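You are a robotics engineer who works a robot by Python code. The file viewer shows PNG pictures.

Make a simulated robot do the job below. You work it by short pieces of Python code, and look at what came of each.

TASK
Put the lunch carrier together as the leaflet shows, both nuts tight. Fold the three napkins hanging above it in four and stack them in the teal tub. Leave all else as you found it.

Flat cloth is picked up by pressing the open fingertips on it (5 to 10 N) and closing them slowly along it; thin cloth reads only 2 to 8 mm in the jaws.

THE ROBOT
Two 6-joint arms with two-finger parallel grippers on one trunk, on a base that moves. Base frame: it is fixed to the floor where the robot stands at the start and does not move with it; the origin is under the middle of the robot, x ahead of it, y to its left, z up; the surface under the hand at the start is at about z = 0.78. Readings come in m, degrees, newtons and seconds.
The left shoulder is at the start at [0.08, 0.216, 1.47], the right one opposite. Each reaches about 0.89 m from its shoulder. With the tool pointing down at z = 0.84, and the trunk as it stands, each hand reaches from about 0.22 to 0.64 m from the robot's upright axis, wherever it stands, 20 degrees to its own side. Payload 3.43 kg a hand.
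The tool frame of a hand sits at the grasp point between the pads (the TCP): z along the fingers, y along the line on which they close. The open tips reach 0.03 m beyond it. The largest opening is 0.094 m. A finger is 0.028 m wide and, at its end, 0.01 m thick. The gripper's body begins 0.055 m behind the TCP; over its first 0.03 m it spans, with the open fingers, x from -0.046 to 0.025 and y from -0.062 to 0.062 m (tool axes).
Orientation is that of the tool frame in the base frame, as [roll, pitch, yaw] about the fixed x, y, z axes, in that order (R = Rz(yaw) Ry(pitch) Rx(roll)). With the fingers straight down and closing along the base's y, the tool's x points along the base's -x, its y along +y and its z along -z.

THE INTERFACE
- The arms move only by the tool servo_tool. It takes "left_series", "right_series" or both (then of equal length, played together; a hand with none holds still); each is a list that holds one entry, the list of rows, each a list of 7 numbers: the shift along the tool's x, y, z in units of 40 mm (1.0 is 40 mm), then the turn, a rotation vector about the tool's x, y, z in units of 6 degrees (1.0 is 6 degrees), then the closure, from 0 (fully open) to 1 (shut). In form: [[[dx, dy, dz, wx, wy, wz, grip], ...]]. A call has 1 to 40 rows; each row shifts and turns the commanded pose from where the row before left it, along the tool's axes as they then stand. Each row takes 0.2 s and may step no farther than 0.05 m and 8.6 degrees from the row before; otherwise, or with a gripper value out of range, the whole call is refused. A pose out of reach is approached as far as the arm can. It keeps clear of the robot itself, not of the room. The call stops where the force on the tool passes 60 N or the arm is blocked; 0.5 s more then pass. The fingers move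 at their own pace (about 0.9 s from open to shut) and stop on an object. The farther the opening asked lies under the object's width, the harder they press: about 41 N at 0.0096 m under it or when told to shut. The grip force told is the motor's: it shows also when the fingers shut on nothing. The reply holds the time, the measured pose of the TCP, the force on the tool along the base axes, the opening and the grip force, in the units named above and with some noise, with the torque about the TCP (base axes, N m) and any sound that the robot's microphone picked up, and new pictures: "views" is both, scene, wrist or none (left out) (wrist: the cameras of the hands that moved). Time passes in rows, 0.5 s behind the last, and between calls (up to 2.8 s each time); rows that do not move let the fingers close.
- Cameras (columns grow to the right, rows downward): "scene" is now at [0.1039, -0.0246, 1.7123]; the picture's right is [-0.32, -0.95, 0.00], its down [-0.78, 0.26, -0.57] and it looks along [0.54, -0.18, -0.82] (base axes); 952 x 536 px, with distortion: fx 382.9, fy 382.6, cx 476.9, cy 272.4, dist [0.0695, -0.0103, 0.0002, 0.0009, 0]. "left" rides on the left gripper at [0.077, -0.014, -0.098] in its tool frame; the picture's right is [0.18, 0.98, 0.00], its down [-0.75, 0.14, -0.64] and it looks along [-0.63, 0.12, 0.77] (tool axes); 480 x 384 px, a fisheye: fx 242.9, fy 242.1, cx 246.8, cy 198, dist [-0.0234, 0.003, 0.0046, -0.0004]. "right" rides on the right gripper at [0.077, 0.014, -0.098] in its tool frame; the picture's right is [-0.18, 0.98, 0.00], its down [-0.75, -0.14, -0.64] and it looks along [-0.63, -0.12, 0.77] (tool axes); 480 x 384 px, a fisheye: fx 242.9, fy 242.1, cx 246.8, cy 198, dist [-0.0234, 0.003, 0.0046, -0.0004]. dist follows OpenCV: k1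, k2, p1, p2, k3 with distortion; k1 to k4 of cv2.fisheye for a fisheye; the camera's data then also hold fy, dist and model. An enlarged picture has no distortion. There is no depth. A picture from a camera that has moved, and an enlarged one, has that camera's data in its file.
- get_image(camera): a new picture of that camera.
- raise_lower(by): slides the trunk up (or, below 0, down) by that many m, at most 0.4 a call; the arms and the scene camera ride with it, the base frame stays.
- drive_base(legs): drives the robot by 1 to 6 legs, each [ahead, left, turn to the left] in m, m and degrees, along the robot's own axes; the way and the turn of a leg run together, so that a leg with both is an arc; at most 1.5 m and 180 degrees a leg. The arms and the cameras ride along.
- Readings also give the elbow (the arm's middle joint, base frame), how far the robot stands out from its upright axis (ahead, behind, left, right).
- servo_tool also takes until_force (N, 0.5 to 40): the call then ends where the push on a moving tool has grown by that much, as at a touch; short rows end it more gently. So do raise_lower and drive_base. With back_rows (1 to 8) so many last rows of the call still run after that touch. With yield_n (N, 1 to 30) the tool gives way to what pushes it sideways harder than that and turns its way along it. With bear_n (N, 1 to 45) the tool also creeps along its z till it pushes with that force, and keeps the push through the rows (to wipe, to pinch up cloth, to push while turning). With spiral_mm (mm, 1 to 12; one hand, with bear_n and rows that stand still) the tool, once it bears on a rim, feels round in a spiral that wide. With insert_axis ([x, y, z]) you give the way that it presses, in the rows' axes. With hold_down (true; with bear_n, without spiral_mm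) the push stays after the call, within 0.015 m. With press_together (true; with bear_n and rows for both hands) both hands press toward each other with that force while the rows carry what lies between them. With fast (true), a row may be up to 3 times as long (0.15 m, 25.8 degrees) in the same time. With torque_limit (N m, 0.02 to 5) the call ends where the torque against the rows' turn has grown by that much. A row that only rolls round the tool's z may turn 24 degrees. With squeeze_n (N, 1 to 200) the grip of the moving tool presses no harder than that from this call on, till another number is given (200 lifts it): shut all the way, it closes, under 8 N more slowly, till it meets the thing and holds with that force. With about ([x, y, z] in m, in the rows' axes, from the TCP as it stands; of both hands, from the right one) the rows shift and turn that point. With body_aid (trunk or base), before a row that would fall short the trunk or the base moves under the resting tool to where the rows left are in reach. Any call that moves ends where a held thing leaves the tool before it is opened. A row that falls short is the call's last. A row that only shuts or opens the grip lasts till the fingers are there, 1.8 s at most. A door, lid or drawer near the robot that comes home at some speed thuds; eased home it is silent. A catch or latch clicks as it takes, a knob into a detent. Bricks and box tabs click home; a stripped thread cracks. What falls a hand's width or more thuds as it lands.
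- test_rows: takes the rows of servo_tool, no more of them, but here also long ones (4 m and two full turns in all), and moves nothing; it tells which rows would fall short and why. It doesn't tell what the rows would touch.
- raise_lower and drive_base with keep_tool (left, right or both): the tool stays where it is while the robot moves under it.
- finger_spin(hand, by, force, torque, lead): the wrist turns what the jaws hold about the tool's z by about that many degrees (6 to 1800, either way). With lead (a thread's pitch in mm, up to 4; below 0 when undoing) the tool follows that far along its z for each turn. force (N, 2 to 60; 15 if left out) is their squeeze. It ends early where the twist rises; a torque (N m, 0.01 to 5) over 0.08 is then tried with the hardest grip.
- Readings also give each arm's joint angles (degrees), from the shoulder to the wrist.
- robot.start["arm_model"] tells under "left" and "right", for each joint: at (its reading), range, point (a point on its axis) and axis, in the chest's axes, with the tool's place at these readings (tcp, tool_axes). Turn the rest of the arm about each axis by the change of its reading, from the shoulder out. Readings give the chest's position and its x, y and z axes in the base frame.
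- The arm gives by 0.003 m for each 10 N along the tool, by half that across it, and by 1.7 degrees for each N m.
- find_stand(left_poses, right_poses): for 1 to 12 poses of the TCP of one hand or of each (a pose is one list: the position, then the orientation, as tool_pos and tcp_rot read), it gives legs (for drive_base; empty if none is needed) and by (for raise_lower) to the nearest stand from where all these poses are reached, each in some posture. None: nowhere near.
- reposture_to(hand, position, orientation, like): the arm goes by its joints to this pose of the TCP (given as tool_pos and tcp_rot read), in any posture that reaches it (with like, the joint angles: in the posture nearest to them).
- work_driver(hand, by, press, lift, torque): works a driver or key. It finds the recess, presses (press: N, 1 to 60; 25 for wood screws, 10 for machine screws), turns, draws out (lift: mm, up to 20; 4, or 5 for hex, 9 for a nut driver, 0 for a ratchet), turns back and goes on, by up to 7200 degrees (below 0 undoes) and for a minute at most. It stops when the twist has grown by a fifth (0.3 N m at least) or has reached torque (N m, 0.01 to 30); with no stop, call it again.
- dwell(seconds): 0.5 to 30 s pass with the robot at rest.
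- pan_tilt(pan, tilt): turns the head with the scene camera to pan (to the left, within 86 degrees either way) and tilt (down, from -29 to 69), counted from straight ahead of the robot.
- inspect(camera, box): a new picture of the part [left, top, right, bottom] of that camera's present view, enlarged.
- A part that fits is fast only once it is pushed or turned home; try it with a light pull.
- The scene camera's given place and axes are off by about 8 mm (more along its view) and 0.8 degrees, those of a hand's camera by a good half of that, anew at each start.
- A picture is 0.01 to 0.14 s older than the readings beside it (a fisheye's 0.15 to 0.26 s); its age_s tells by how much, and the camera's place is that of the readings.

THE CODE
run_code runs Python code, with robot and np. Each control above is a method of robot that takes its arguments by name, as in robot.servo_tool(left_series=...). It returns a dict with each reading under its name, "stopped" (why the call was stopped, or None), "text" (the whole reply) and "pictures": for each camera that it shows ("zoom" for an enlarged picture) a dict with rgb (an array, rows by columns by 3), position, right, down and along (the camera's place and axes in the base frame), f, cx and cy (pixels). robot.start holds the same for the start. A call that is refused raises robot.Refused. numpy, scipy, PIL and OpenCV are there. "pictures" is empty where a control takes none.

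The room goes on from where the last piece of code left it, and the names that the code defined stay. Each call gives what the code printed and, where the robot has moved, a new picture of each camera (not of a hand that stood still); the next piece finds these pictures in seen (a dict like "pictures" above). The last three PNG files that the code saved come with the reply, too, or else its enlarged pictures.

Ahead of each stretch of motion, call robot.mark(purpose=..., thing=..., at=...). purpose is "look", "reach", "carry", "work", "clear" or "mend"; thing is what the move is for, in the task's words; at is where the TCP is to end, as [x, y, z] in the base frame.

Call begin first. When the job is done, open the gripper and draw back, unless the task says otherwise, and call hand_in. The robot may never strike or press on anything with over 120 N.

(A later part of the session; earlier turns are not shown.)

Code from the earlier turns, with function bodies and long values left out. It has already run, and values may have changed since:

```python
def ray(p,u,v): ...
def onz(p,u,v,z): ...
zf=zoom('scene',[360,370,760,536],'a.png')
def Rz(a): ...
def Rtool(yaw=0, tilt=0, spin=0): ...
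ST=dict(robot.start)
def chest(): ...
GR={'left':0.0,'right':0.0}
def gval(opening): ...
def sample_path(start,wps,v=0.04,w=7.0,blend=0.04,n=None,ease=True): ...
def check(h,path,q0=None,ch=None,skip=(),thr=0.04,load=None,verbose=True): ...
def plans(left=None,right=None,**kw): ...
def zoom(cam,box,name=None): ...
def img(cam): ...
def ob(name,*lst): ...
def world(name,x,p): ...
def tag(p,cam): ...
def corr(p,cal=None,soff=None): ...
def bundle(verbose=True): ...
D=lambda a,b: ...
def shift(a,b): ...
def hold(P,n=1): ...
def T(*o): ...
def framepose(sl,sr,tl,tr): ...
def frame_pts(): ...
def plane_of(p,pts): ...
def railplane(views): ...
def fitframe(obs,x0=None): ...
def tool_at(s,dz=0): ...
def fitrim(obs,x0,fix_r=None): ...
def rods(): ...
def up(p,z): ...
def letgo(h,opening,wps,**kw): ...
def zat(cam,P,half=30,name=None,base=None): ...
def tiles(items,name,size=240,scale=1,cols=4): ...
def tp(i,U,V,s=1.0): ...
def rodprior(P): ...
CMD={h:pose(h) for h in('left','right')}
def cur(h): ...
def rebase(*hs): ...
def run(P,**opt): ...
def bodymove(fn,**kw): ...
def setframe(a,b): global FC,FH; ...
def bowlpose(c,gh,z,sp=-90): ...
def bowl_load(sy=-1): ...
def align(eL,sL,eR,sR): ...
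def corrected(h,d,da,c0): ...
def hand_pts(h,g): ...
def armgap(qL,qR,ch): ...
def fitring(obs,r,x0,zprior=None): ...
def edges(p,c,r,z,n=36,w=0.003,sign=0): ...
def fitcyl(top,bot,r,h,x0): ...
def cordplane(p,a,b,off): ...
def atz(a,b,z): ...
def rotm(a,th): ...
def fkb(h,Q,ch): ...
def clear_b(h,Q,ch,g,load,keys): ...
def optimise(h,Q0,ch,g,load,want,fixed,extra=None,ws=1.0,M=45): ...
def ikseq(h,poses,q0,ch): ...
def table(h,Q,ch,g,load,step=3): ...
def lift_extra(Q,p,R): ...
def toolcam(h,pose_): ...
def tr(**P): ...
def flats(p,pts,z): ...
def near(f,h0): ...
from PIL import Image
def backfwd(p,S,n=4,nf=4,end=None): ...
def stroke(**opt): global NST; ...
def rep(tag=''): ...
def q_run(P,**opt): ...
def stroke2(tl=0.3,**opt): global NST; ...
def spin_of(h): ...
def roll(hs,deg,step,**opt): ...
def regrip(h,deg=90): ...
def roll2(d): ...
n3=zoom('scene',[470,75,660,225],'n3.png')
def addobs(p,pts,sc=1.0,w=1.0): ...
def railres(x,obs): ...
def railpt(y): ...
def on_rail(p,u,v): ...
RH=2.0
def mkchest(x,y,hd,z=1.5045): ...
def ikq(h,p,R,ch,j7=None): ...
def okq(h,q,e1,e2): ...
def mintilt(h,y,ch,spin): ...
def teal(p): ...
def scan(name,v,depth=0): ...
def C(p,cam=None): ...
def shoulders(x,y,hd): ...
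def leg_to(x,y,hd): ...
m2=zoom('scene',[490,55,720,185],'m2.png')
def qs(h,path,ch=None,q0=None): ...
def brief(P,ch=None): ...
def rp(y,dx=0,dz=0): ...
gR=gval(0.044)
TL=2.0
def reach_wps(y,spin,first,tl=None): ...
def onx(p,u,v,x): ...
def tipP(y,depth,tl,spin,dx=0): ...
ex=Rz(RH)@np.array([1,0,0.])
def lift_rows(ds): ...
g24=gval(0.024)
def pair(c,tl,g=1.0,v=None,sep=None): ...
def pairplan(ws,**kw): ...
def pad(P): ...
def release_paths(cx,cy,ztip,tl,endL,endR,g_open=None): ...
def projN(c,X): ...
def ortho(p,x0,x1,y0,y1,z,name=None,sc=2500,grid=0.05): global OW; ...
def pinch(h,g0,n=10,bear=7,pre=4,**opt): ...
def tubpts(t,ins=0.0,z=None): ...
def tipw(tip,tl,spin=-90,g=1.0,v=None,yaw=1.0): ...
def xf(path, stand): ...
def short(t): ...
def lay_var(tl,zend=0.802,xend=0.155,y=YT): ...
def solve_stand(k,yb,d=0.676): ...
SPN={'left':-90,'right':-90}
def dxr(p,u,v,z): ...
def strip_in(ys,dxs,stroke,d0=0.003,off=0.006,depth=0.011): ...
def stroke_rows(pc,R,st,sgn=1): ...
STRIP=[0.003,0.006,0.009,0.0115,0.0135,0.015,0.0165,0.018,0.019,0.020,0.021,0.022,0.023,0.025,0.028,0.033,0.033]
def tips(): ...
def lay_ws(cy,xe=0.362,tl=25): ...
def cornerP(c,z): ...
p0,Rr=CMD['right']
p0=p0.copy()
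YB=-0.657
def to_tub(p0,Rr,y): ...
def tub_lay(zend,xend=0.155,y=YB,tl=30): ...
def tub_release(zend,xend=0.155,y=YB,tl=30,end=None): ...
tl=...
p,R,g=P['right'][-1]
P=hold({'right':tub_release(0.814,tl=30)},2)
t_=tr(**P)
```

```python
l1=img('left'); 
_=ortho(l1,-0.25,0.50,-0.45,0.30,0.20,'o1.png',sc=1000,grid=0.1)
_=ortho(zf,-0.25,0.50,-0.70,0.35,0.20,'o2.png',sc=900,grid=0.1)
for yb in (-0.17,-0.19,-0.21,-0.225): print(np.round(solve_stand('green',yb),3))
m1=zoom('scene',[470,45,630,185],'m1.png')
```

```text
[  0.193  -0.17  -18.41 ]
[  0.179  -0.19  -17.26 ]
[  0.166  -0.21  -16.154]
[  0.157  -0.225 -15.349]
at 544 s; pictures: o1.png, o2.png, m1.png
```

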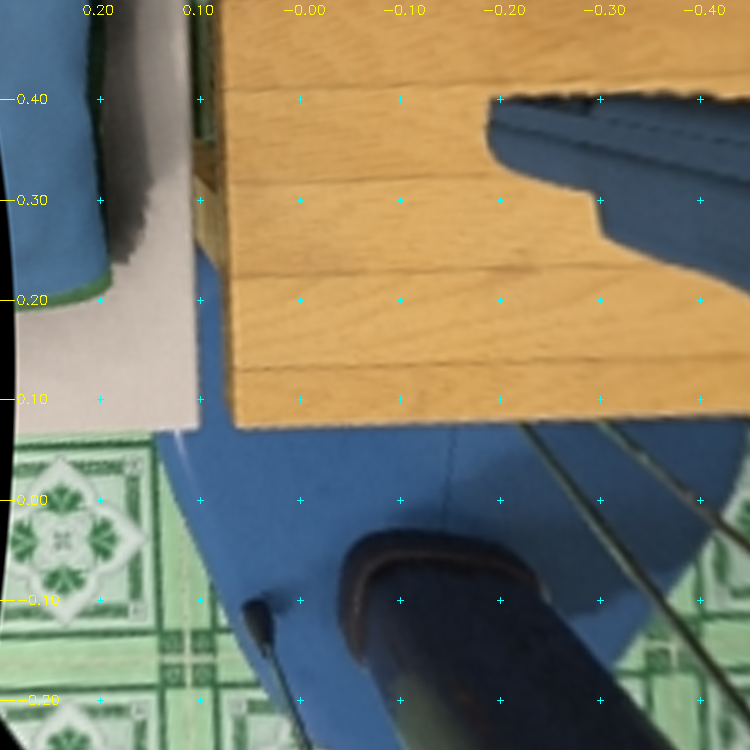

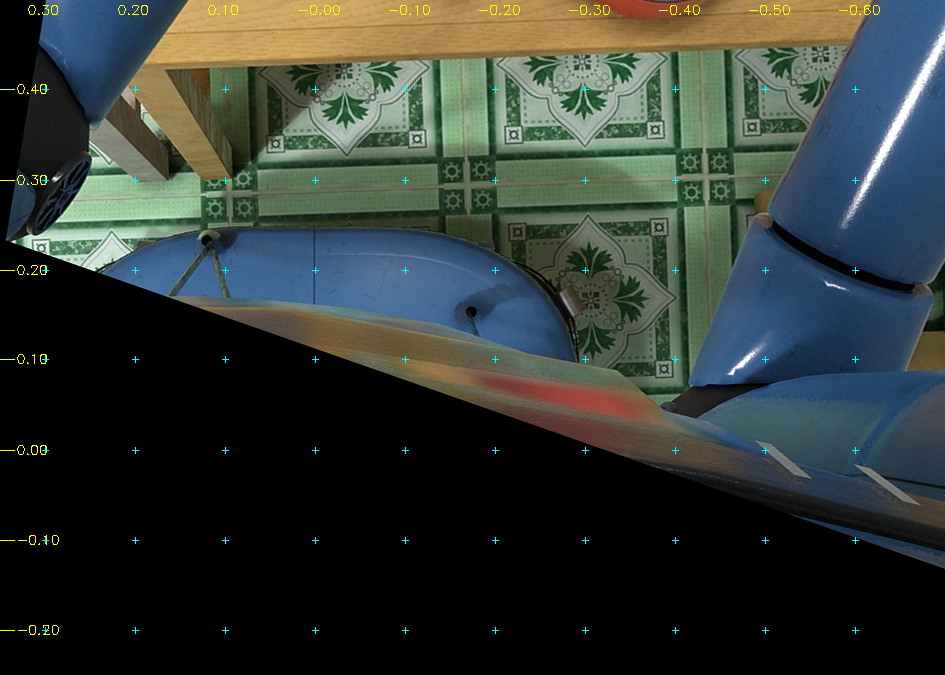

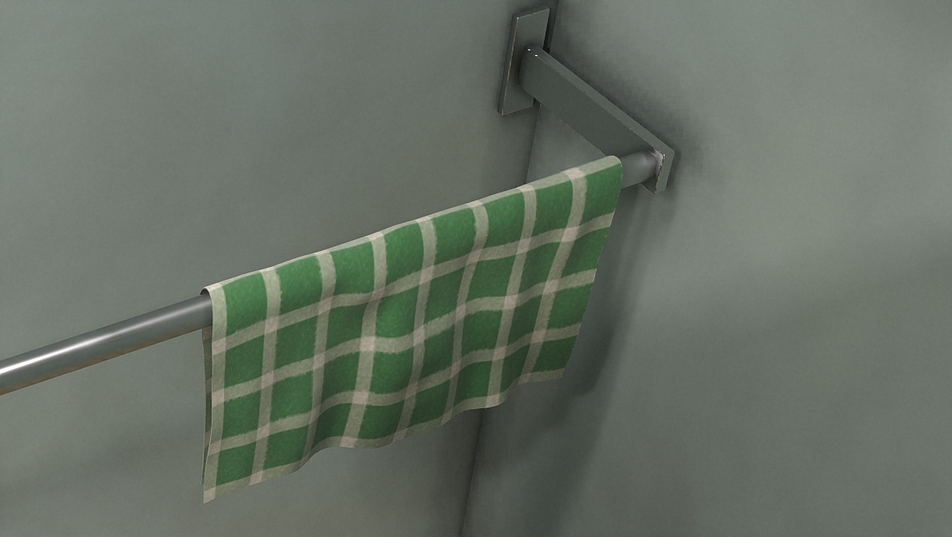

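```python
rebase('left','right')
STG=solve_stand('green',-0.18); print(STG)
def carry_xf(p,R,a,b):
    dR=Rz(b[2]-a[2]); q=dR@(np.array(p)-np.array([a[0],a[1],0]))+np.array([b[0],b[1],0]); return q,dR@R
c_,Rc_=chest(); here=(c_[0],c_[1],np.degrees(np.arctan2(Rc_[1,0],Rc_[0,0]))); print(here)
wl=carry_xf([0.60,-0.41,1.22],Rtool(RH-6,42,-86),STG,here); wr=carry_xf([0.60,-0.65,1.22],Rtool(RH-6,42,-86),STG,here); print(wl[0],wr[0])
P=plans(left=[(np.array([0.45,0.03,1.10]),Rtool(RH,24,-88),gR),(wl[0],wl[1],gR)],right=[(np.array([0.38,-0.56,1.08]),Rtool(RH,22,-88),gR),(wr[0],wr[1],gR)],blend=0.06)
brief(P); t_=tr(**P); print(t_)
for h in P: check(h,P[h],thr=0.04)
if 'every row' in str(t_):
    robot.mark(purpose="reach",thing="green napkin",at=[0.797,-0.485,1.275])
    run(P)
    offc=chest()[0][:2]-np.array(ST['robot x, y, heading'][:2]); print(offc)
    gx,gy,gh=STG[0]-offc[0],STG[1]-offc[1],STG[2]
    l1_=leg_to(0.085,gy,gh); d2=Rz(-gh)[:2,:2]@np.array([gx-0.085,0]); l2_=[float(d2[0]),float(d2[1]),0.0]; print(l1_,l2_)
    bodymove(robot.drive_base,legs=[l1_,l2_]); rebase('left','right')
    m1=zat('scene',rp(-0.59,0,-0.04),half=70,name='m1.png')
```

```text
(0.18629457089919801, -0.18, -17.829363217004524)
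(np.float64(0.0642), np.float64(-0.1197), np.float64(-6.447752493678571))
[ 0.5152 -0.2635  1.22  ] [ 0.5625 -0.4988  1.22  ]
left 14 j1 -54.0 15.0 elbow 112.0 140.0 j6min -110.2 @ 10 j7 -96.0 -41.0 err 0.0 0.0 jump 8.1
right 14 j1 23.0 70.0 elbow 112.0 129.0 j6min -106.3 @ 4 j7 14.0 62.0 err 0.0 0.0 jump 5.2
every row is in reach
left n 14 ikerr 0.0mm 0.0deg @5 jump 8 qend [-54, 21, 0, 112, -41, -109, -41] {}
right n 14 ikerr 0.0mm 0.0deg @3 jump 5 qend [23, 13, 0, 126, 24, -102, 62] {}
t 547.6 stopped None
  left [0.5168, -0.2647, 1.2181] [138.3, 2.4, 100.7] F [1.5, -0.5, 0.1] T [-0.04, 0.23, 0.23] gap 0.0437 0.0
  right [0.5638, -0.4976, 1.2187] [138.3, 2.8, 100.7] F [0.7, -0.9, 2.3] T [0.21, 0.48, -0.07] gap 0.0442 0.1
  | left joints allow a turn about the tool's z of: [130.0, -210.0]
  | right joints allow a turn about the tool's z of: [110.0, -230.0]
  | stops so far: 1
   meas-cmd left [ 1.6 -1.2 -1.9] [0.23 0.28 0.33]
   meas-cmd right [ 1.3  1.2 -1.3] [-0.16  0.2   0.33]
[0.0011 0.0026]
[0.034377992970663164, -0.05493044569473571, -11.529363217004523] [0.0953824865167788, 0.03067789600919403, 0.0]
t 550.5 stopped None
  left [0.6028, -0.4148, 1.2177] [138.1, 2.3, 89.0] F [0.0, 1.1, -0.1] T [-0.18, -0.04, -0.14] gap 0.0437 0.1
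  right [0.6017, -0.6526, 1.2178] [138.4, 2.8, 89.0] F [0.4, 0.0, 1.5] T [0.22, 0.22, -0.02] gap 0.0442 0.1
  | stops so far: 1
  chest [0.1893, -0.181, 1.5045] [0.1887, -0.1797, -18.1] [array([ 1.2, -1.3, -1.7]), array([ 1.2,  0.9, -1.6])]
at 550 s; pictures: scene, right, left, m1.png
```

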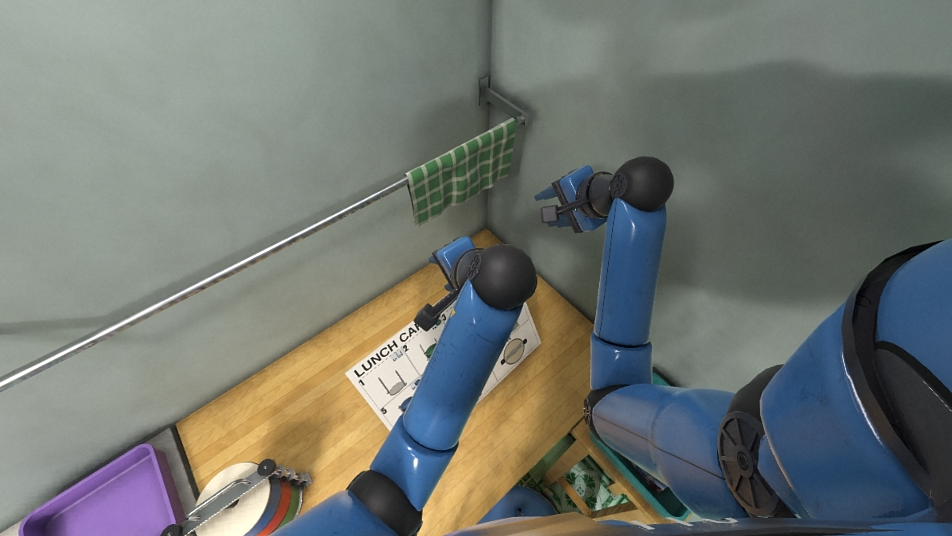

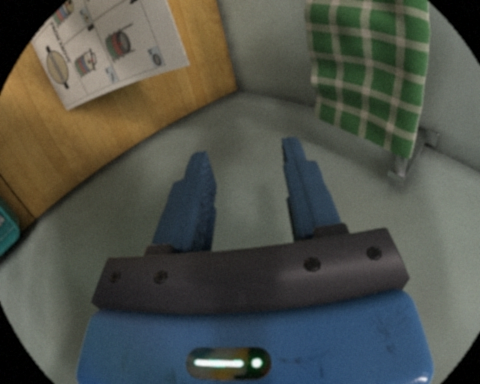

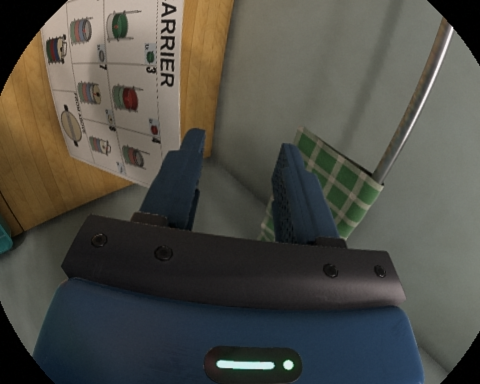

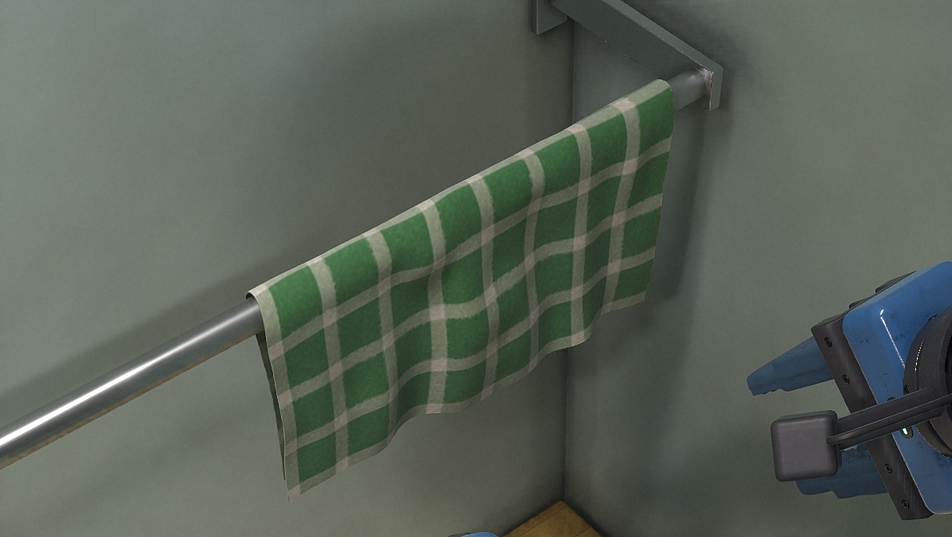

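```python
print('table corner',onz(corr(m1),563,502,0.779))
print('ends',on_rail(m1,256,305),on_rail(m1,671,97),'bracket',on_rail(m1,705,84))
def vline(obs):
    A=[];b=[]
    for p,u,v in obs:
        c=corr(p); d=ray(c,u,v); 
        if isinstance(d,tuple): o,d=d
        else: o=np.array(c['position'])
        n=np.array([-d[1],d[0]]); n/=np.linalg.norm(n); A.append(n); b.append(n@np.array(o)[:2])
    return np.linalg.lstsq(np.array(A),np.array(b),rcond=None)[0]
print('corner line',vline([(m1,566,440),(m1,570,60),(n3,482,490),(m2,574,490)]))
r1=img('right'); print('right cam: table corner',onz(corr(r1),238,92,0.779),'table edge at wall',onz(corr(r1),34,221,0.779),onz(corr(r1),130,145,0.779))
```

```text
table corner [ 0.9333 -0.7613  0.779 ]
ends [ 0.7962 -0.462   1.251 ] [ 0.8053 -0.7266  1.251 ] bracket [ 0.8061 -0.7504  1.251 ]
corner line [ 0.9153 -0.7472]
right cam: table corner [ 0.9376 -0.7667  0.779 ] table edge at wall [ 0.331  -0.7825  0.779 ] [ 0.6187 -0.765   0.779 ]
at 550 s; pictures: none, as the robot has not moved
```

```python
yl,yr=-0.489,-0.695
P=plans(left=reach_wps(yl,-90,[])[1:],right=reach_wps(yr,-90,[])[1:],blend=0.04)
P=hold(P,2); brief(P); t_=tr(**P); print(t_)
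for h in P: check(h,P[h],thr=0.035)
print(min(p[1] for p,R,g in P['right']),min((p-R[:,2]*0.205)[1] for p,R,g in P['right']))
if 'every row' in str(t_) and qs('left',P['left'])[:,5].min()>-114 and qs('right',P['right'])[:,5].min()>-114:
    run(P)
    h1=zat('left',rp(-0.464),half=70,name='h1.png')
    h2=zoom('right',[185,110,315,250],'h2.png')
```

```text
left 15 j1 -52.0 -29.0 elbow 37.0 109.0 j6min -112.8 @ 6 j7 -45.0 -42.0 err 0.0 0.0 jump 7.9
right 15 j1 7.0 22.0 elbow 42.0 123.0 j6min -113.8 @ 9 j7 63.0 66.0 err 0.0 0.0 jump 8.4
every row is in reach
left n 15 ikerr 0.0mm 0.0deg @11 jump 8 qend [-29, 74, 0, 37, -2, -109, -42] {'rail': (0.022, 'hand', 14), 'napkins': (0.017, 'hand', 12)}
right n 15 ikerr 0.0mm 0.0deg @11 jump 8 qend [7, 72, 0, 42, 1, -111, 63] {'rail': (0.02, 'hand', 12), 'napkins': (0.016, 'hand', 12)}
-0.6950000000000001 -0.6981771930568643
t 554.5 stopped None
  left [0.7946, -0.4898, 1.3114] [178.0, 0.0, 92.1] F [-1.7, -0.6, 1.3] T [0.13, -0.16, 0.17] gap 0.0437 0.1
  right [0.8012, -0.6957, 1.3121] [177.8, 0.2, 92.1] F [-1.0, -0.4, -0.8] T [0.18, -0.14, -0.08] gap 0.0442 0.1
  | left joints allow a turn about the tool's z of: [130.0, -210.0]
  | right joints allow a turn about the tool's z of: [110.0, -230.0]
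  | stops so far: 1
   meas-cmd left [-1.6 -0.8  0.4] [ 0.  -0.   0.1]
   meas-cmd right [-2.  -0.7  1.1] [-0.19 -0.21  0.1 ]
at 554 s; pictures: scene, right, left, h1.png, h2.png
```

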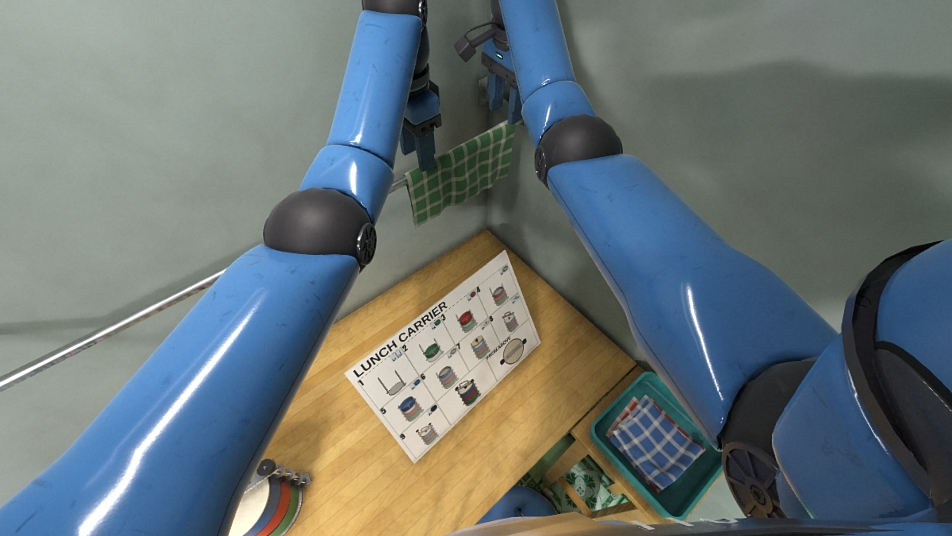

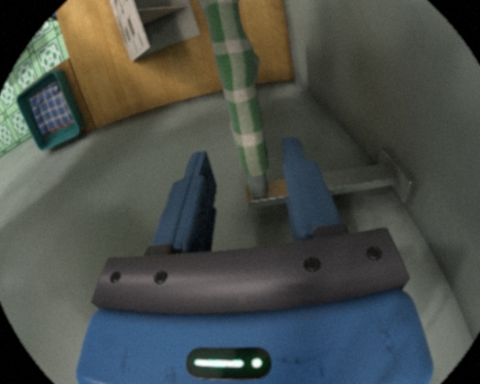

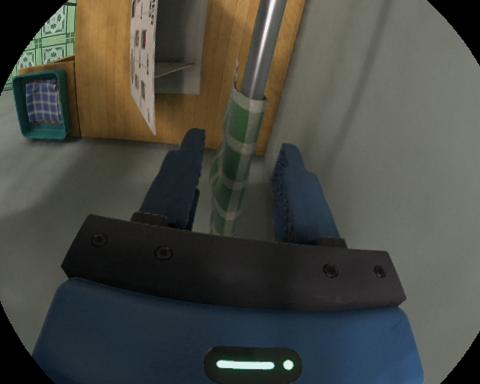

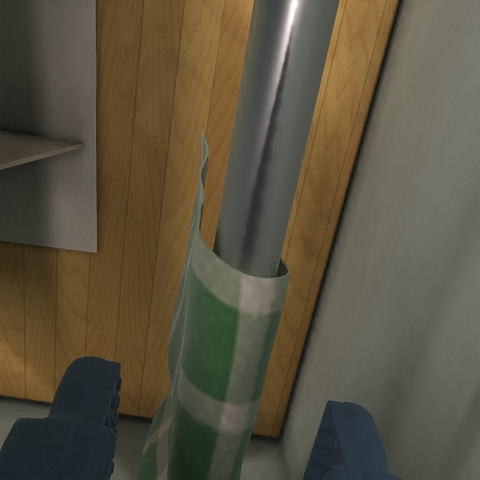

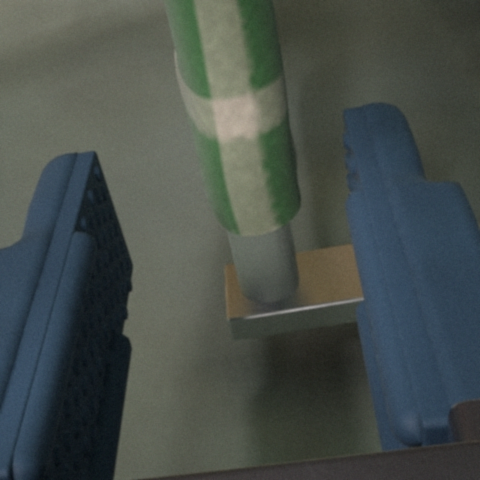

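```python
print('L rail',[dxr(h1,u,v,1.251) for u,v in [(253,5),(339,5),(214,252),(279,268)]])
print('R rail',[dxr(h2,u,v,1.251) for u,v in [(229,238),(291,228),(238,285),(298,280)]])
print('L mid',[dxr(h1,u,v,1.262) for u,v in [(243,276),(234,350),(222,415)]],'stripe back',[dxr(h1,u,v,1.261) for u,v in [(279,280),(266,350)]])
print('R mid',[dxr(h2,u,v,1.262) for u,v in [(194,5),(212,105),(235,215)]],'stripe back',[dxr(h2,u,v,1.261) for u,v in [(238,5),(255,105),(275,210)]])
print('ends',dxr(h1,247,277,1.262),dxr(h2,255,235,1.262))
```

```text
L rail [(-0.4141, -7.3), (-0.4104, 8.9), (-0.4589, -6.9), (-0.4591, 9.0)]
R rail [(-0.7282, -6.3), (-0.7278, 9.6), (-0.7436, -6.6), (-0.7447, 9.3)]
L mid [(-0.4595, -0.4), (-0.4767, 0.9), (-0.4944, 1.3)] stripe back [(-0.4589, 8.0), (-0.4755, 8.8)]
R mid [(-0.6659, -2.2), (-0.6867, -2.8), (-0.7144, -2.8)] stripe back [(-0.6676, 6.1), (-0.6886, 6.0), (-0.7153, 6.5)]
ends (-0.4595, 0.5) (-0.7207, 0.9)
at 554 s; pictures: none, as the robot has not moved
```

```python
rebase('left','right')
P={}
for h,y,dx,st in (('left',-0.487,0.0009,0.0062),('right',-0.695,0.0015,0.003)):
    pc,R=tipP(y,0.011-st,TL,SPN[h],dx); g=GR[h]
    s=list(sample_path(cur(h),[(pc+[0,0,0.018],R,g,0.01),(pc,R,gval(0.036),0.008)],blend=0.008,n=5))
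    P[h]=s+[(pc,R,g24)]+stroke_rows(pc,R,st)
brief(P); t_=tr(**P); print(t_)
if 'every row' in str(t_):
    robot.mark(purpose="work",thing="green napkin",at=[0.797,-0.487,1.27])
    run(P,squeeze_n=10)
    k1=zoom('right',[190,85,300,195],'k1.png'); k2=zoom('left',[185,80,305,200],'k2.png')
```

```text
left 17 j1 -29.0 -28.0 elbow 34.0 37.0 j6min -108.8 @ 0 j7 -42.0 -42.0 err 0.0 0.0 jump 1.2
right 17 j1 7.0 7.0 elbow 37.0 42.0 j6min -110.8 @ 0 j7 63.0 63.0 err 0.0 0.0 jump 1.5
every row is in reach
t 560.3 stopped None
  left [0.7975, -0.4878, 1.2705] [178.0, 0.1, 92.0] F [-1.5, -3.2, -0.5] T [0.09, -0.13, 0.27] gap 0.0181 12.2
  right [0.805, -0.6946, 1.2706] [178.0, -0.4, 92.2] F [-1.1, -0.5, 2.5] T [0.16, -0.13, 0.0] gap 0.019 10.8
  | left joints allow a turn about the tool's z of: [130.0, -210.0]
  | right joints allow a turn about the tool's z of: [110.0, -230.0]
  | stops so far: 1
   meas-cmd left [ 0.2 -0.8  0.6] [-0.1 -0.  -0. ]
   meas-cmd right [-0.1  0.4  0.7] [0.4  0.01 0.2 ]
at 560 s; pictures: scene, right, left, k1.png, k2.png
```

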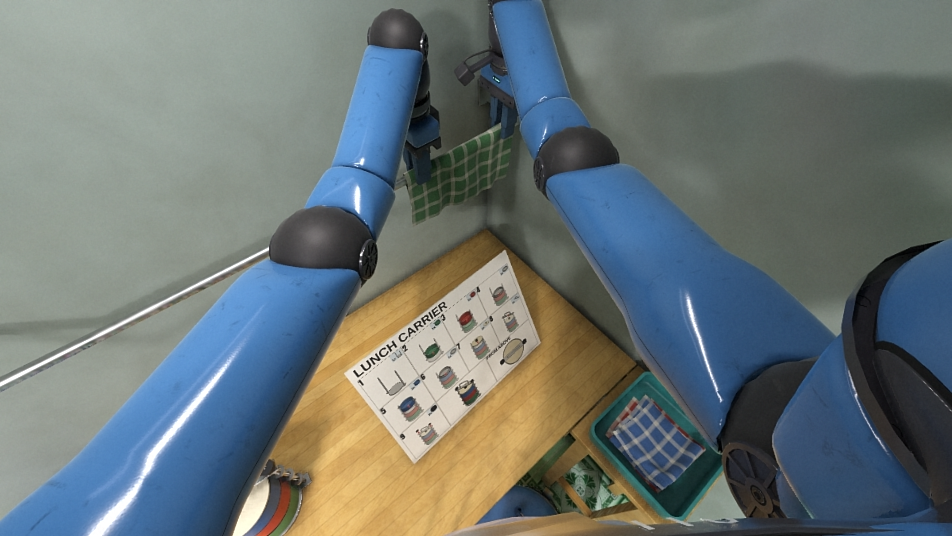

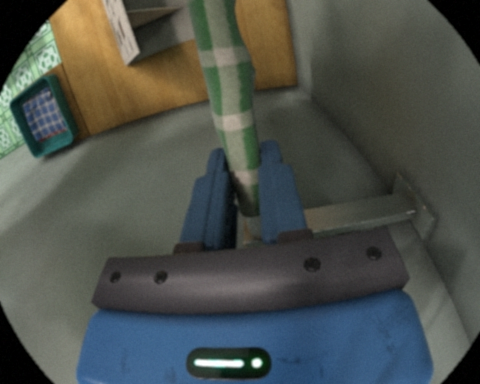

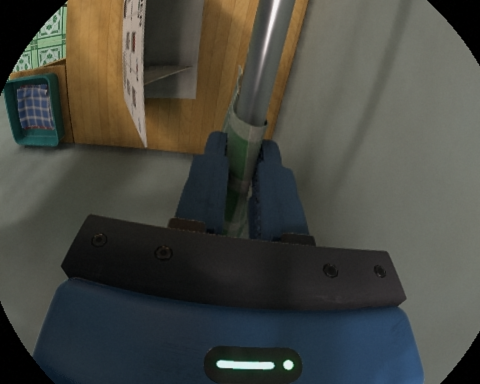

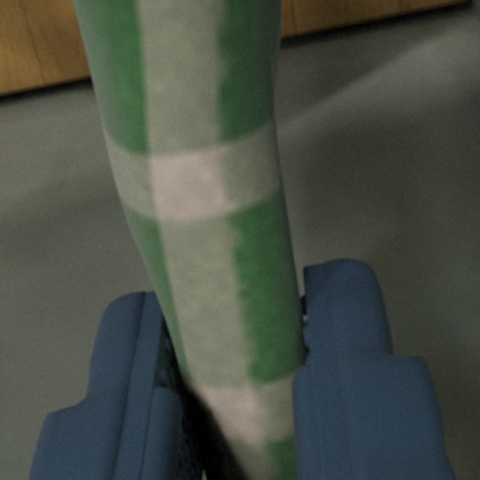

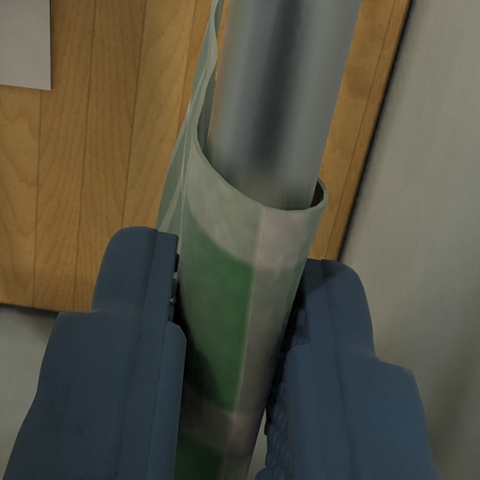

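```python
def stroke_rows(pc,R,st,sgn=1,o=0.0044):
    zt=R[:,2]; pa=pc+ex*o*sgn; pb=pa+zt*st
    return [(pc+ex*0.0025*sgn,R,g24),(pa,R,g24),(pa+zt*st*0.15,R,g24),(pa+zt*st*0.45,R,g24),(pa+zt*st*0.75,R,g24),(pb,R,g24),(pb,R,1.0),(pb-ex*0.0025*sgn,R,1.0)]+[(pb-ex*o*sgn,R,1.0)]*3
pc,R=CMD['left']; pc=pc.copy(); pu=pc-R[:,2]*0.005
run({'left':[(pc,R,g24),(pu,R,g24)]+stroke_rows(pu,R,0.0062)},squeeze_n=10)
k2=zoom('left',[185,80,305,200],'k2.png'); k1=zoom('right',[190,85,300,195],'k1.png')
```

```text
t 564.1 stopped None
  left [0.7973, -0.4874, 1.2692] [177.9, -0.2, 92.1] F [0.0, -1.4, 0.4] T [0.23, -0.14, 0.1] gap 0.0188 6.6
  | left joints allow a turn about the tool's z of: [130.0, -210.0]
  | stops so far: 1
   meas-cmd left [-0.1 -0.4  0.5] [ 0.2  -0.09  0.1 ]
at 564 s; pictures: scene, k2.png, k1.png
```

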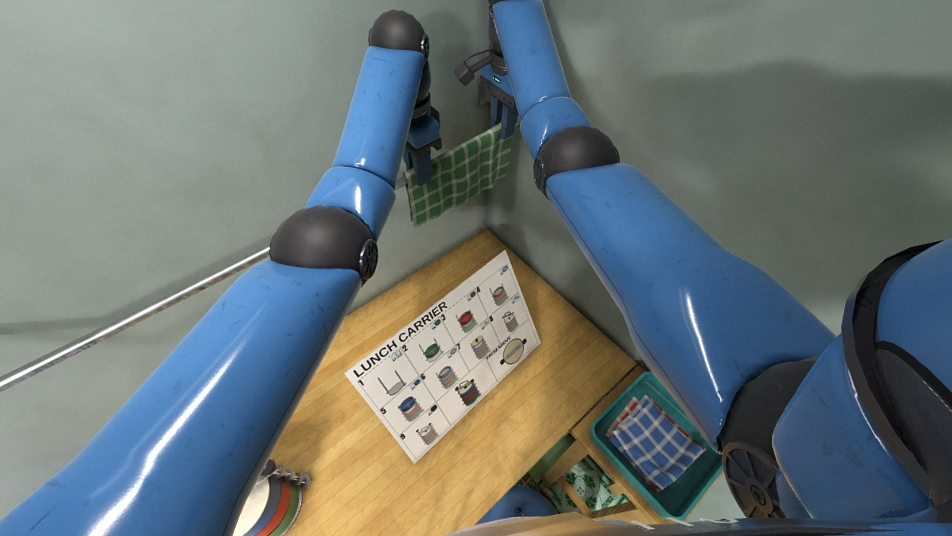

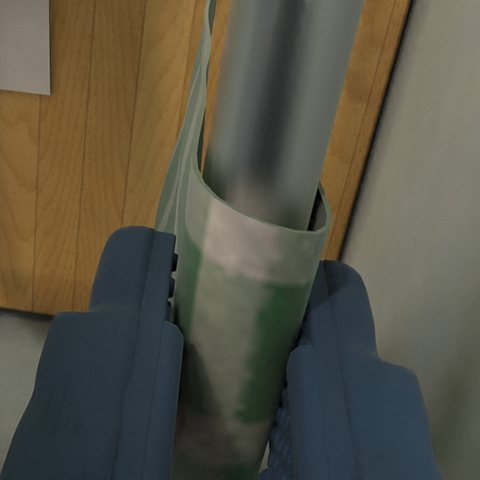

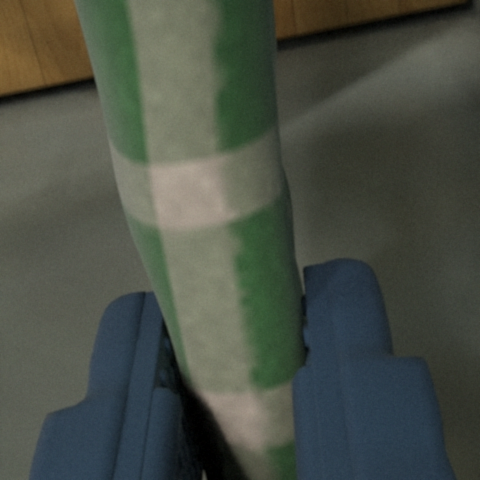

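```python
robot.mark(purpose="carry",thing="green napkin",at=[0.797,-0.487,1.303])
run(lift_rows(STRIP))
k1=zoom('right',[190,85,300,195],'k1.png'); k2=zoom('left',[185,80,305,200],'k2.png'); m1=zat('scene',rp(-0.59,0,-0.03),half=70,name='m1.png')
```

```text
t 567.8 stopped None
  left [0.7978, -0.4873, 1.3016] [178.2, 0.0, 92.0] F [-1.2, -1.2, 0.7] T [0.29, -0.12, 0.13] gap 0.0022 8.6
  right [0.8051, -0.6945, 1.3037] [178.1, -0.5, 92.0] F [-0.8, -0.9, -0.1] T [0.37, 0.09, 0.02] gap 0.0116 10.6
  | left joints allow a turn about the tool's z of: [130.0, -210.0]
  | right joints allow a turn about the tool's z of: [100.0, -230.0]
  | stops so far: 1
   meas-cmd left [ 0.4 -0.3 -0.1] [-0.01  0.2  -0.  ]
   meas-cmd right [0.  0.5 0.8] [0.5  0.12 0.  ]
at 568 s; pictures: scene, right, left, k1.png, k2.png, m1.png
```

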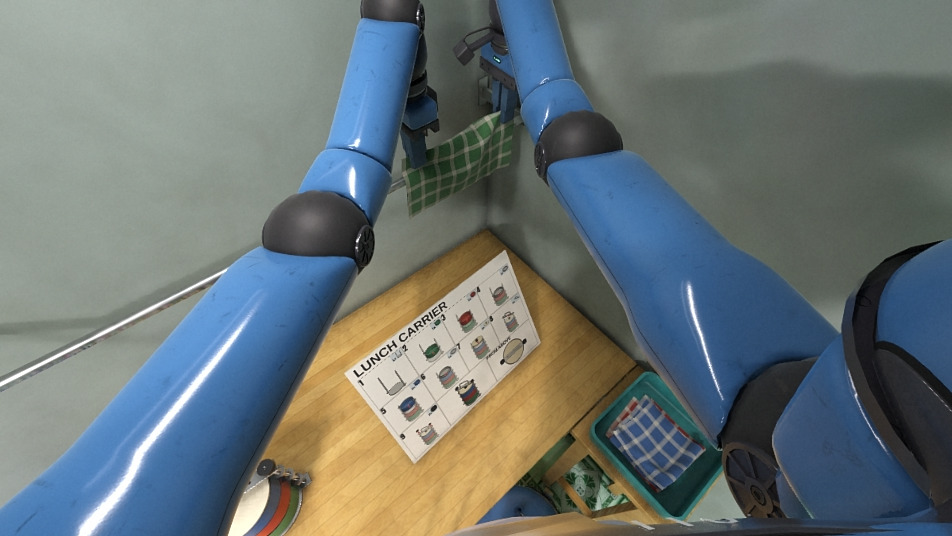

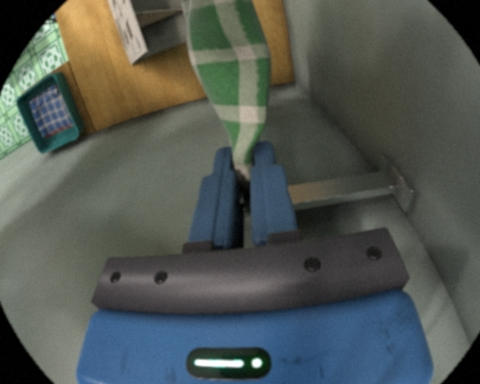

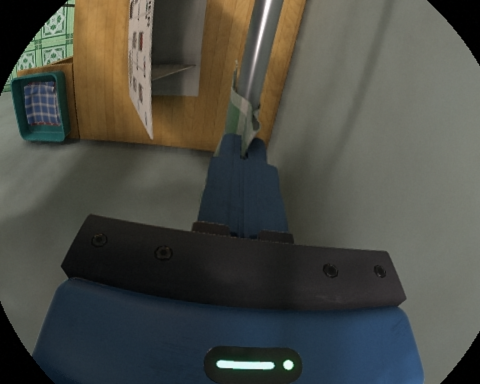

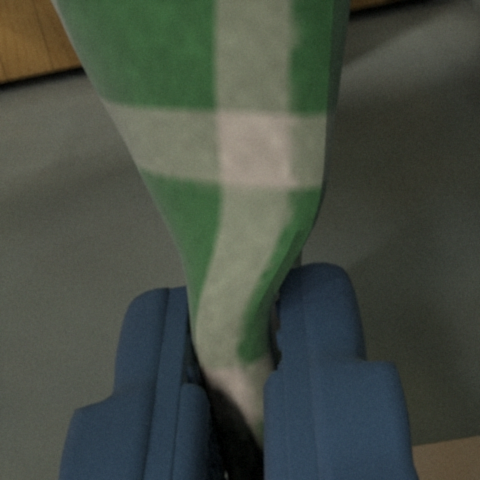

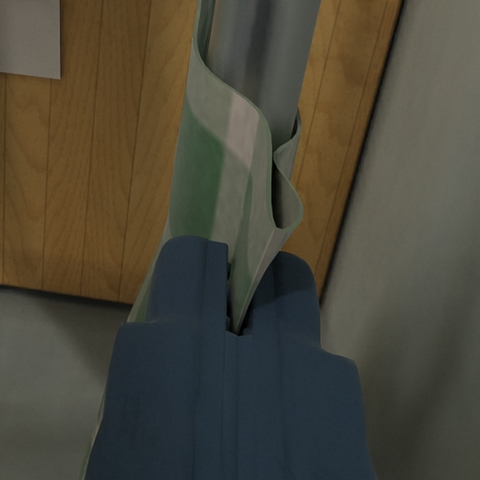

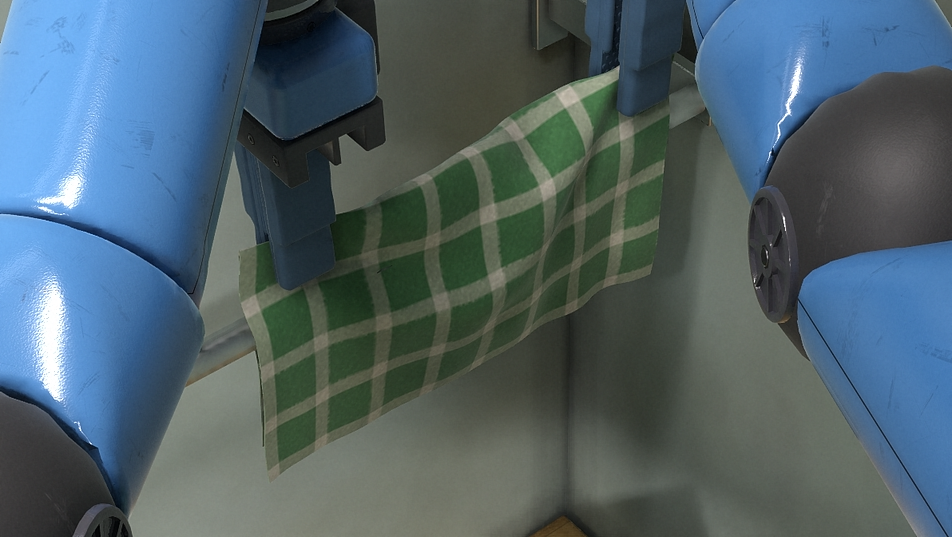

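```python
rebase('left','right'); tipL,tipR=tips(); SEP=float(np.linalg.norm(tipL-tipR))+0.002; c0=(tipL+tipR)/2; print(SEP,c0)
ws=[pair(c0+[-0.006,0,0.035],23,v=0.008),pair(c0+[-0.07,0.012,0.085],46,v=0.025),pair(c0+[-0.15,0.06,0.06],53,v=0.03),pair([0.635,-0.47,1.27],48,v=0.025)]
P=pairplan(ws,blend=0.04)
brief(P); t_=tr(**P); print(t_)
for h in P: check(h,P[h],thr=0.03,skip=('napkins',))
```

```text
0.20907760363782796 [ 0.8024 -0.5907  1.2727]
left 16 j1 -54.0 -29.0 elbow 41.0 122.0 j6min -115.0 @ 15 j7 -54.0 -42.0 err 332.1 11.6 jump 7.7
right 16 j1 8.0 21.0 elbow 45.0 136.0 j6min -112.7 @ 2 j7 63.0 74.0 err 0.0 0.0 jump 9.4
every row is in reach
left n 16 ikerr 0.3mm 0.2deg @15 jump 8 qend [-53, 24, 0, 122, -52, -115, -53] {'rail': (0.013, 'hand', 0)}
right n 16 ikerr 0.0mm 0.0deg @1 jump 9 qend [14, 16, 0, 136, 26, -107, 74] {'rail': (0.014, 'hand', 0)}
at 569 s; pictures: scene
```

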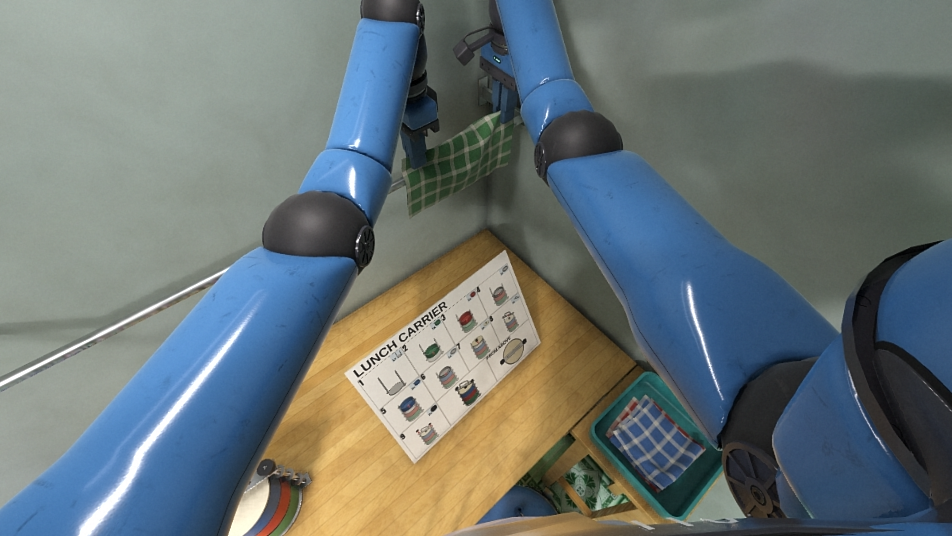

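```python
ws=[pair(c0+[-0.006,0,0.035],23,v=0.008),pair(c0+[-0.07,0.012,0.085],46,v=0.025),pair(c0+[-0.125,0.04,0.06],52,v=0.02)]
P=hold(pairplan(ws,blend=0.04),1)
brief(P); t_=tr(**P); print(t_)
if 'every row' in str(t_) and qs('left',P['left'])[:,5].min()>-114.2:
    run(P,squeeze_n=25)
    m1=zat('scene',c0+[-0.1,0.04,-0.02],half=90,name='m1.png')
```

```text
left 14 j1 -53.0 -29.0 elbow 41.0 104.0 j6min -113.0 @ 5 j7 -52.0 -42.0 err 0.0 0.0 jump 7.6
right 14 j1 8.0 22.0 elbow 45.0 123.0 j6min -112.7 @ 3 j7 63.0 72.0 err 0.0 0.0 jump 9.2
every row is in reach
t 572.1 stopped None
  left [0.6497, -0.4467, 1.3509] [127.9, -0.3, 92.1] F [3.0, 0.9, -0.2] T [-0.09, 0.3, 0.03] gap 0.0021 23.6
  right [0.6581, -0.6556, 1.351] [128.4, 0.3, 91.9] F [0.8, -0.4, 2.0] T [0.08, 0.41, -0.14] gap 0.0106 22.2
  | left joints allow a turn about the tool's z of: [120.0, -220.0]
  | right joints allow a turn about the tool's z of: [100.0, -240.0]
  | stops so far: 1
   meas-cmd left [-0.4  0.4 -0.2] [ 0.3  -0.09  0.1 ]
   meas-cmd right [ 0.7  0.4 -0.1] [-0.31  0.39 -0.1 ]
at 573 s; pictures: scene, right, left, m1.png
```

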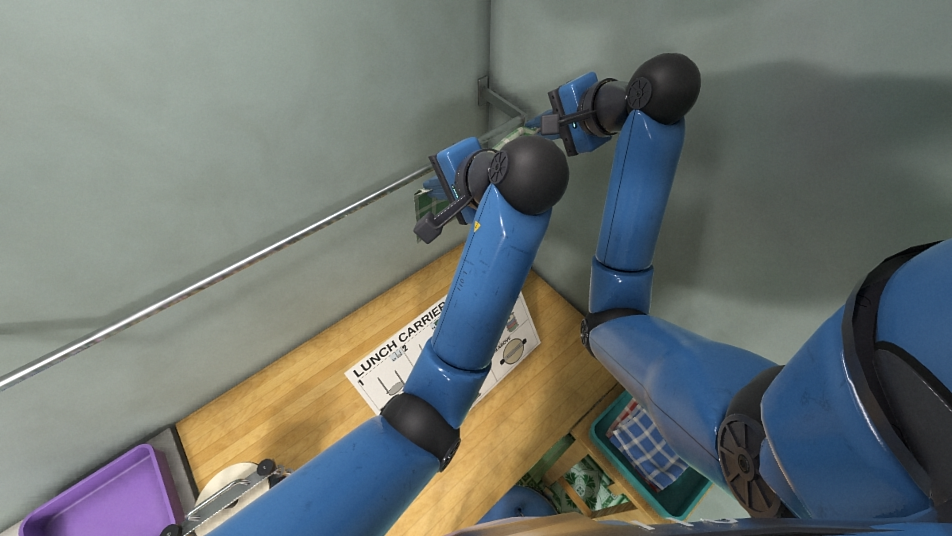

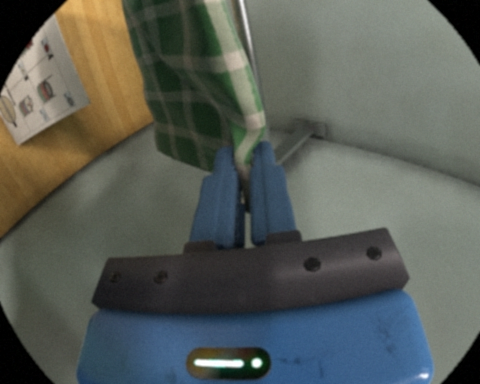

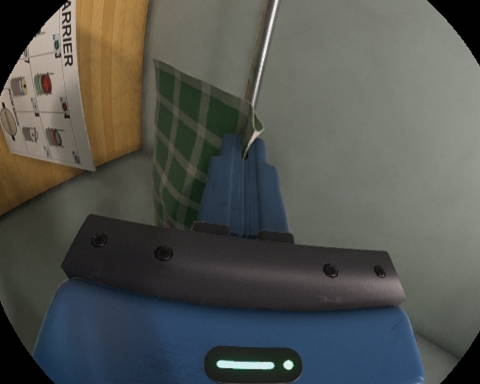

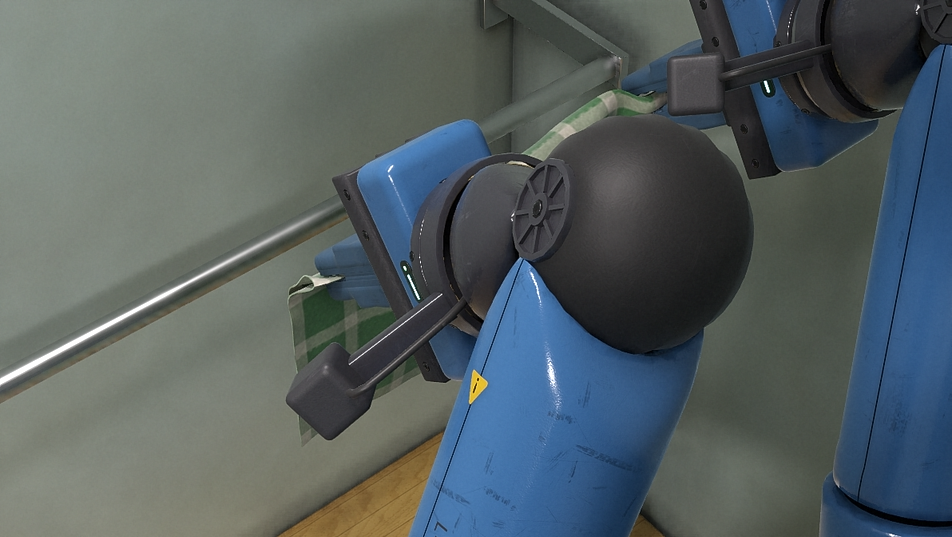

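```python
bx,by,bh=ST['robot x, y, heading']
l1_=leg_to(0.088,by,bh)
keep=list(ST['robot x, y, heading']); ST['robot x, y, heading']=[0.088,by,bh]; l2_=leg_to(0.063,-0.1215,-6.3); ST['robot x, y, heading']=keep
print(l1_,l2_)
robot.mark(purpose="carry",thing="green napkin",at=[0.495,0.05,0.974])
bodymove(robot.drive_base,legs=[l1_,l2_]); rebase('left','right')
tipL,tipR=tips(); c1=(tipL+tipR)/2; print(c1,np.linalg.norm(tipL-tipR))
CY=-0.055
ws=[pair([0.565,-0.24,1.25],47,v=0.035),pair([0.525,-0.13,1.17],40,v=0.04),pair([0.505,CY-0.01,1.06],27,v=0.035),pair([0.507,CY,0.945],15,v=0.022)]
P=hold(pairplan(ws,blend=0.04),4)
brief(P); t_=tr(**P); print(t_)
for h in P: check(h,P[h],thr=0.03,skip=('napkins',))
print([round(float(np.linalg.norm(a[0]-b[0])),3) for a,b in zip(P['left'],P['right'])])
```

```text
[-0.09562188260175504, -0.03125404882085162, 0.0] [-0.03684184112895665, 0.05188962365410278, 11.8]
t 575.2 stopped None
  left [0.5641, -0.2818, 1.3525] [127.6, 0.3, 103.7] F [1.6, 0.7, 1.0] T [-0.08, 0.29, 0.15] gap 0.0021 24.4
  right [0.6147, -0.4846, 1.3533] [128.0, 0.5, 103.6] F [1.3, -0.1, 2.3] T [0.02, 0.48, -0.03] gap 0.0106 22.4
  | stops so far: 1
  chest [0.0582, -0.1155, 1.5046] [0.0629, -0.1234, -6.3] [array([-0.9,  0.3, -0.6]), array([ 0.2,  0.6, -0.7])]
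[ 0.6125 -0.3777  1.3345] 0.20912412776496403
left 23 j1 -52.0 -2.0 elbow 108.0 143.0 j6min -110.5 @ 1 j7 -80.0 -54.0 err 0.0 0.0 jump 6.7
right 23 j1 -36.0 20.0 elbow 97.0 141.0 j6min -106.7 @ 0 j7 73.0 116.0 err 0.0 0.0 jump 6.4
every row is in reach
left n 23 ikerr 0.0mm 0.0deg @8 jump 7 qend [-2, -11, 0, 113, -3, -87, -80] {}
right n 23 ikerr 0.0mm 0.0deg @5 jump 6 qend [-34, 4, 0, 97, -6, -88, 116] {}
[0.209, 0.209, 0.21, 0.211, 0.212, 0.213, 0.213, 0.213, 0.212, 0.211, 0.211, 0.21, 0.21, 0.209, 0.209, 0.209, 0.209, 0.209, 0.209, 0.209, 0.209, 0.209, 0.209]
at 576 s; pictures: scene, right, left
```

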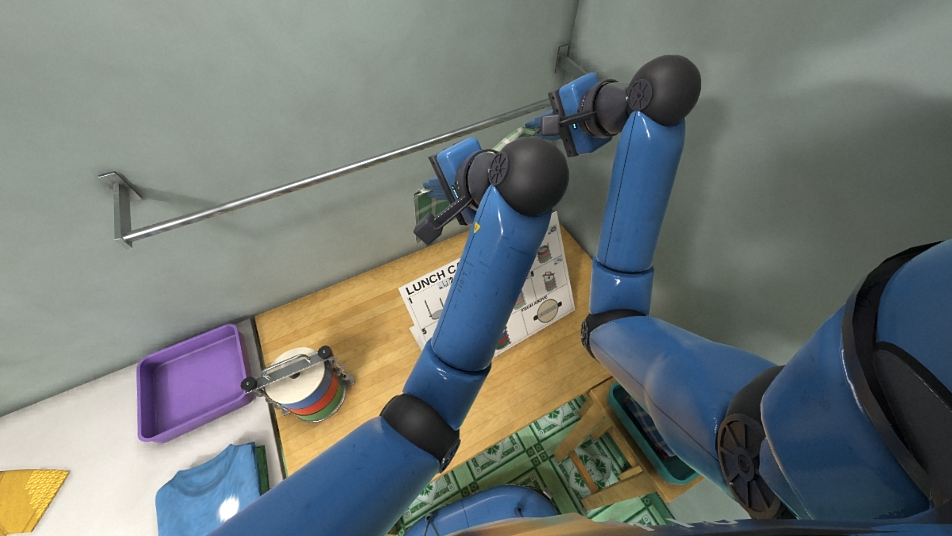

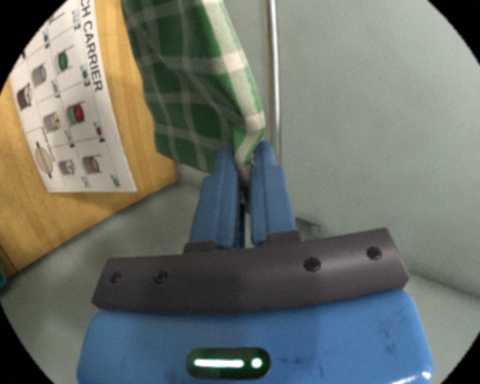

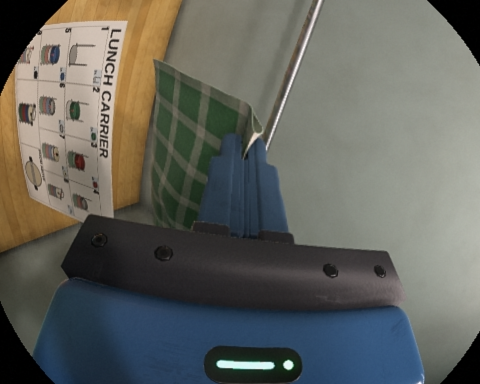

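```python
def rigid(P,sep):
    out={'left':[],'right':[]}
    for (pl,Rl,gl),(pr,Rr,gr) in zip(P['left'],P['right']):
        c=(pl+pr)/2; d=(pl-pr)/np.linalg.norm(pl-pr)
        out['left'].append((c+d*sep/2,Rl,gl)); out['right'].append((c-d*sep/2,Rr,gr))
    return out
P=rigid(P,SEP); t_=tr(**P); print(t_)
if 'every row' in str(t_):
    run(P)
    k2=zoom('left',[165,40,325,200],'k2.png'); m3=zat('scene',[0.50,-0.05,0.87],half=90,name='m3.png')
```

```text
every row is in reach
t 581.8 stopped None
  left [0.4976, 0.046, 0.974] [165.0, -0.4, 92.1] F [0.7, -0.6, 0.0] T [0.02, 0.04, 0.14] gap 0.0021 23.8
  right [0.505, -0.1631, 0.973] [164.9, -0.3, 91.9] F [0.6, 0.5, 0.4] T [0.0, 0.45, 0.01] gap 0.0106 22.0
  | left joints allow a turn about the tool's z of: [90.0, -250.0]
  | right joints allow a turn about the tool's z of: [50.0, -280.0]
  | stops so far: 1
   meas-cmd left [ 2.  -3.2  0. ] [0.4  0.01 0.1 ]
   meas-cmd right [ 2.1 -3.4 -1. ] [ 0.3  -0.09 -0.1 ]
at 582 s; pictures: scene, right, left, k2.png, m3.png
```

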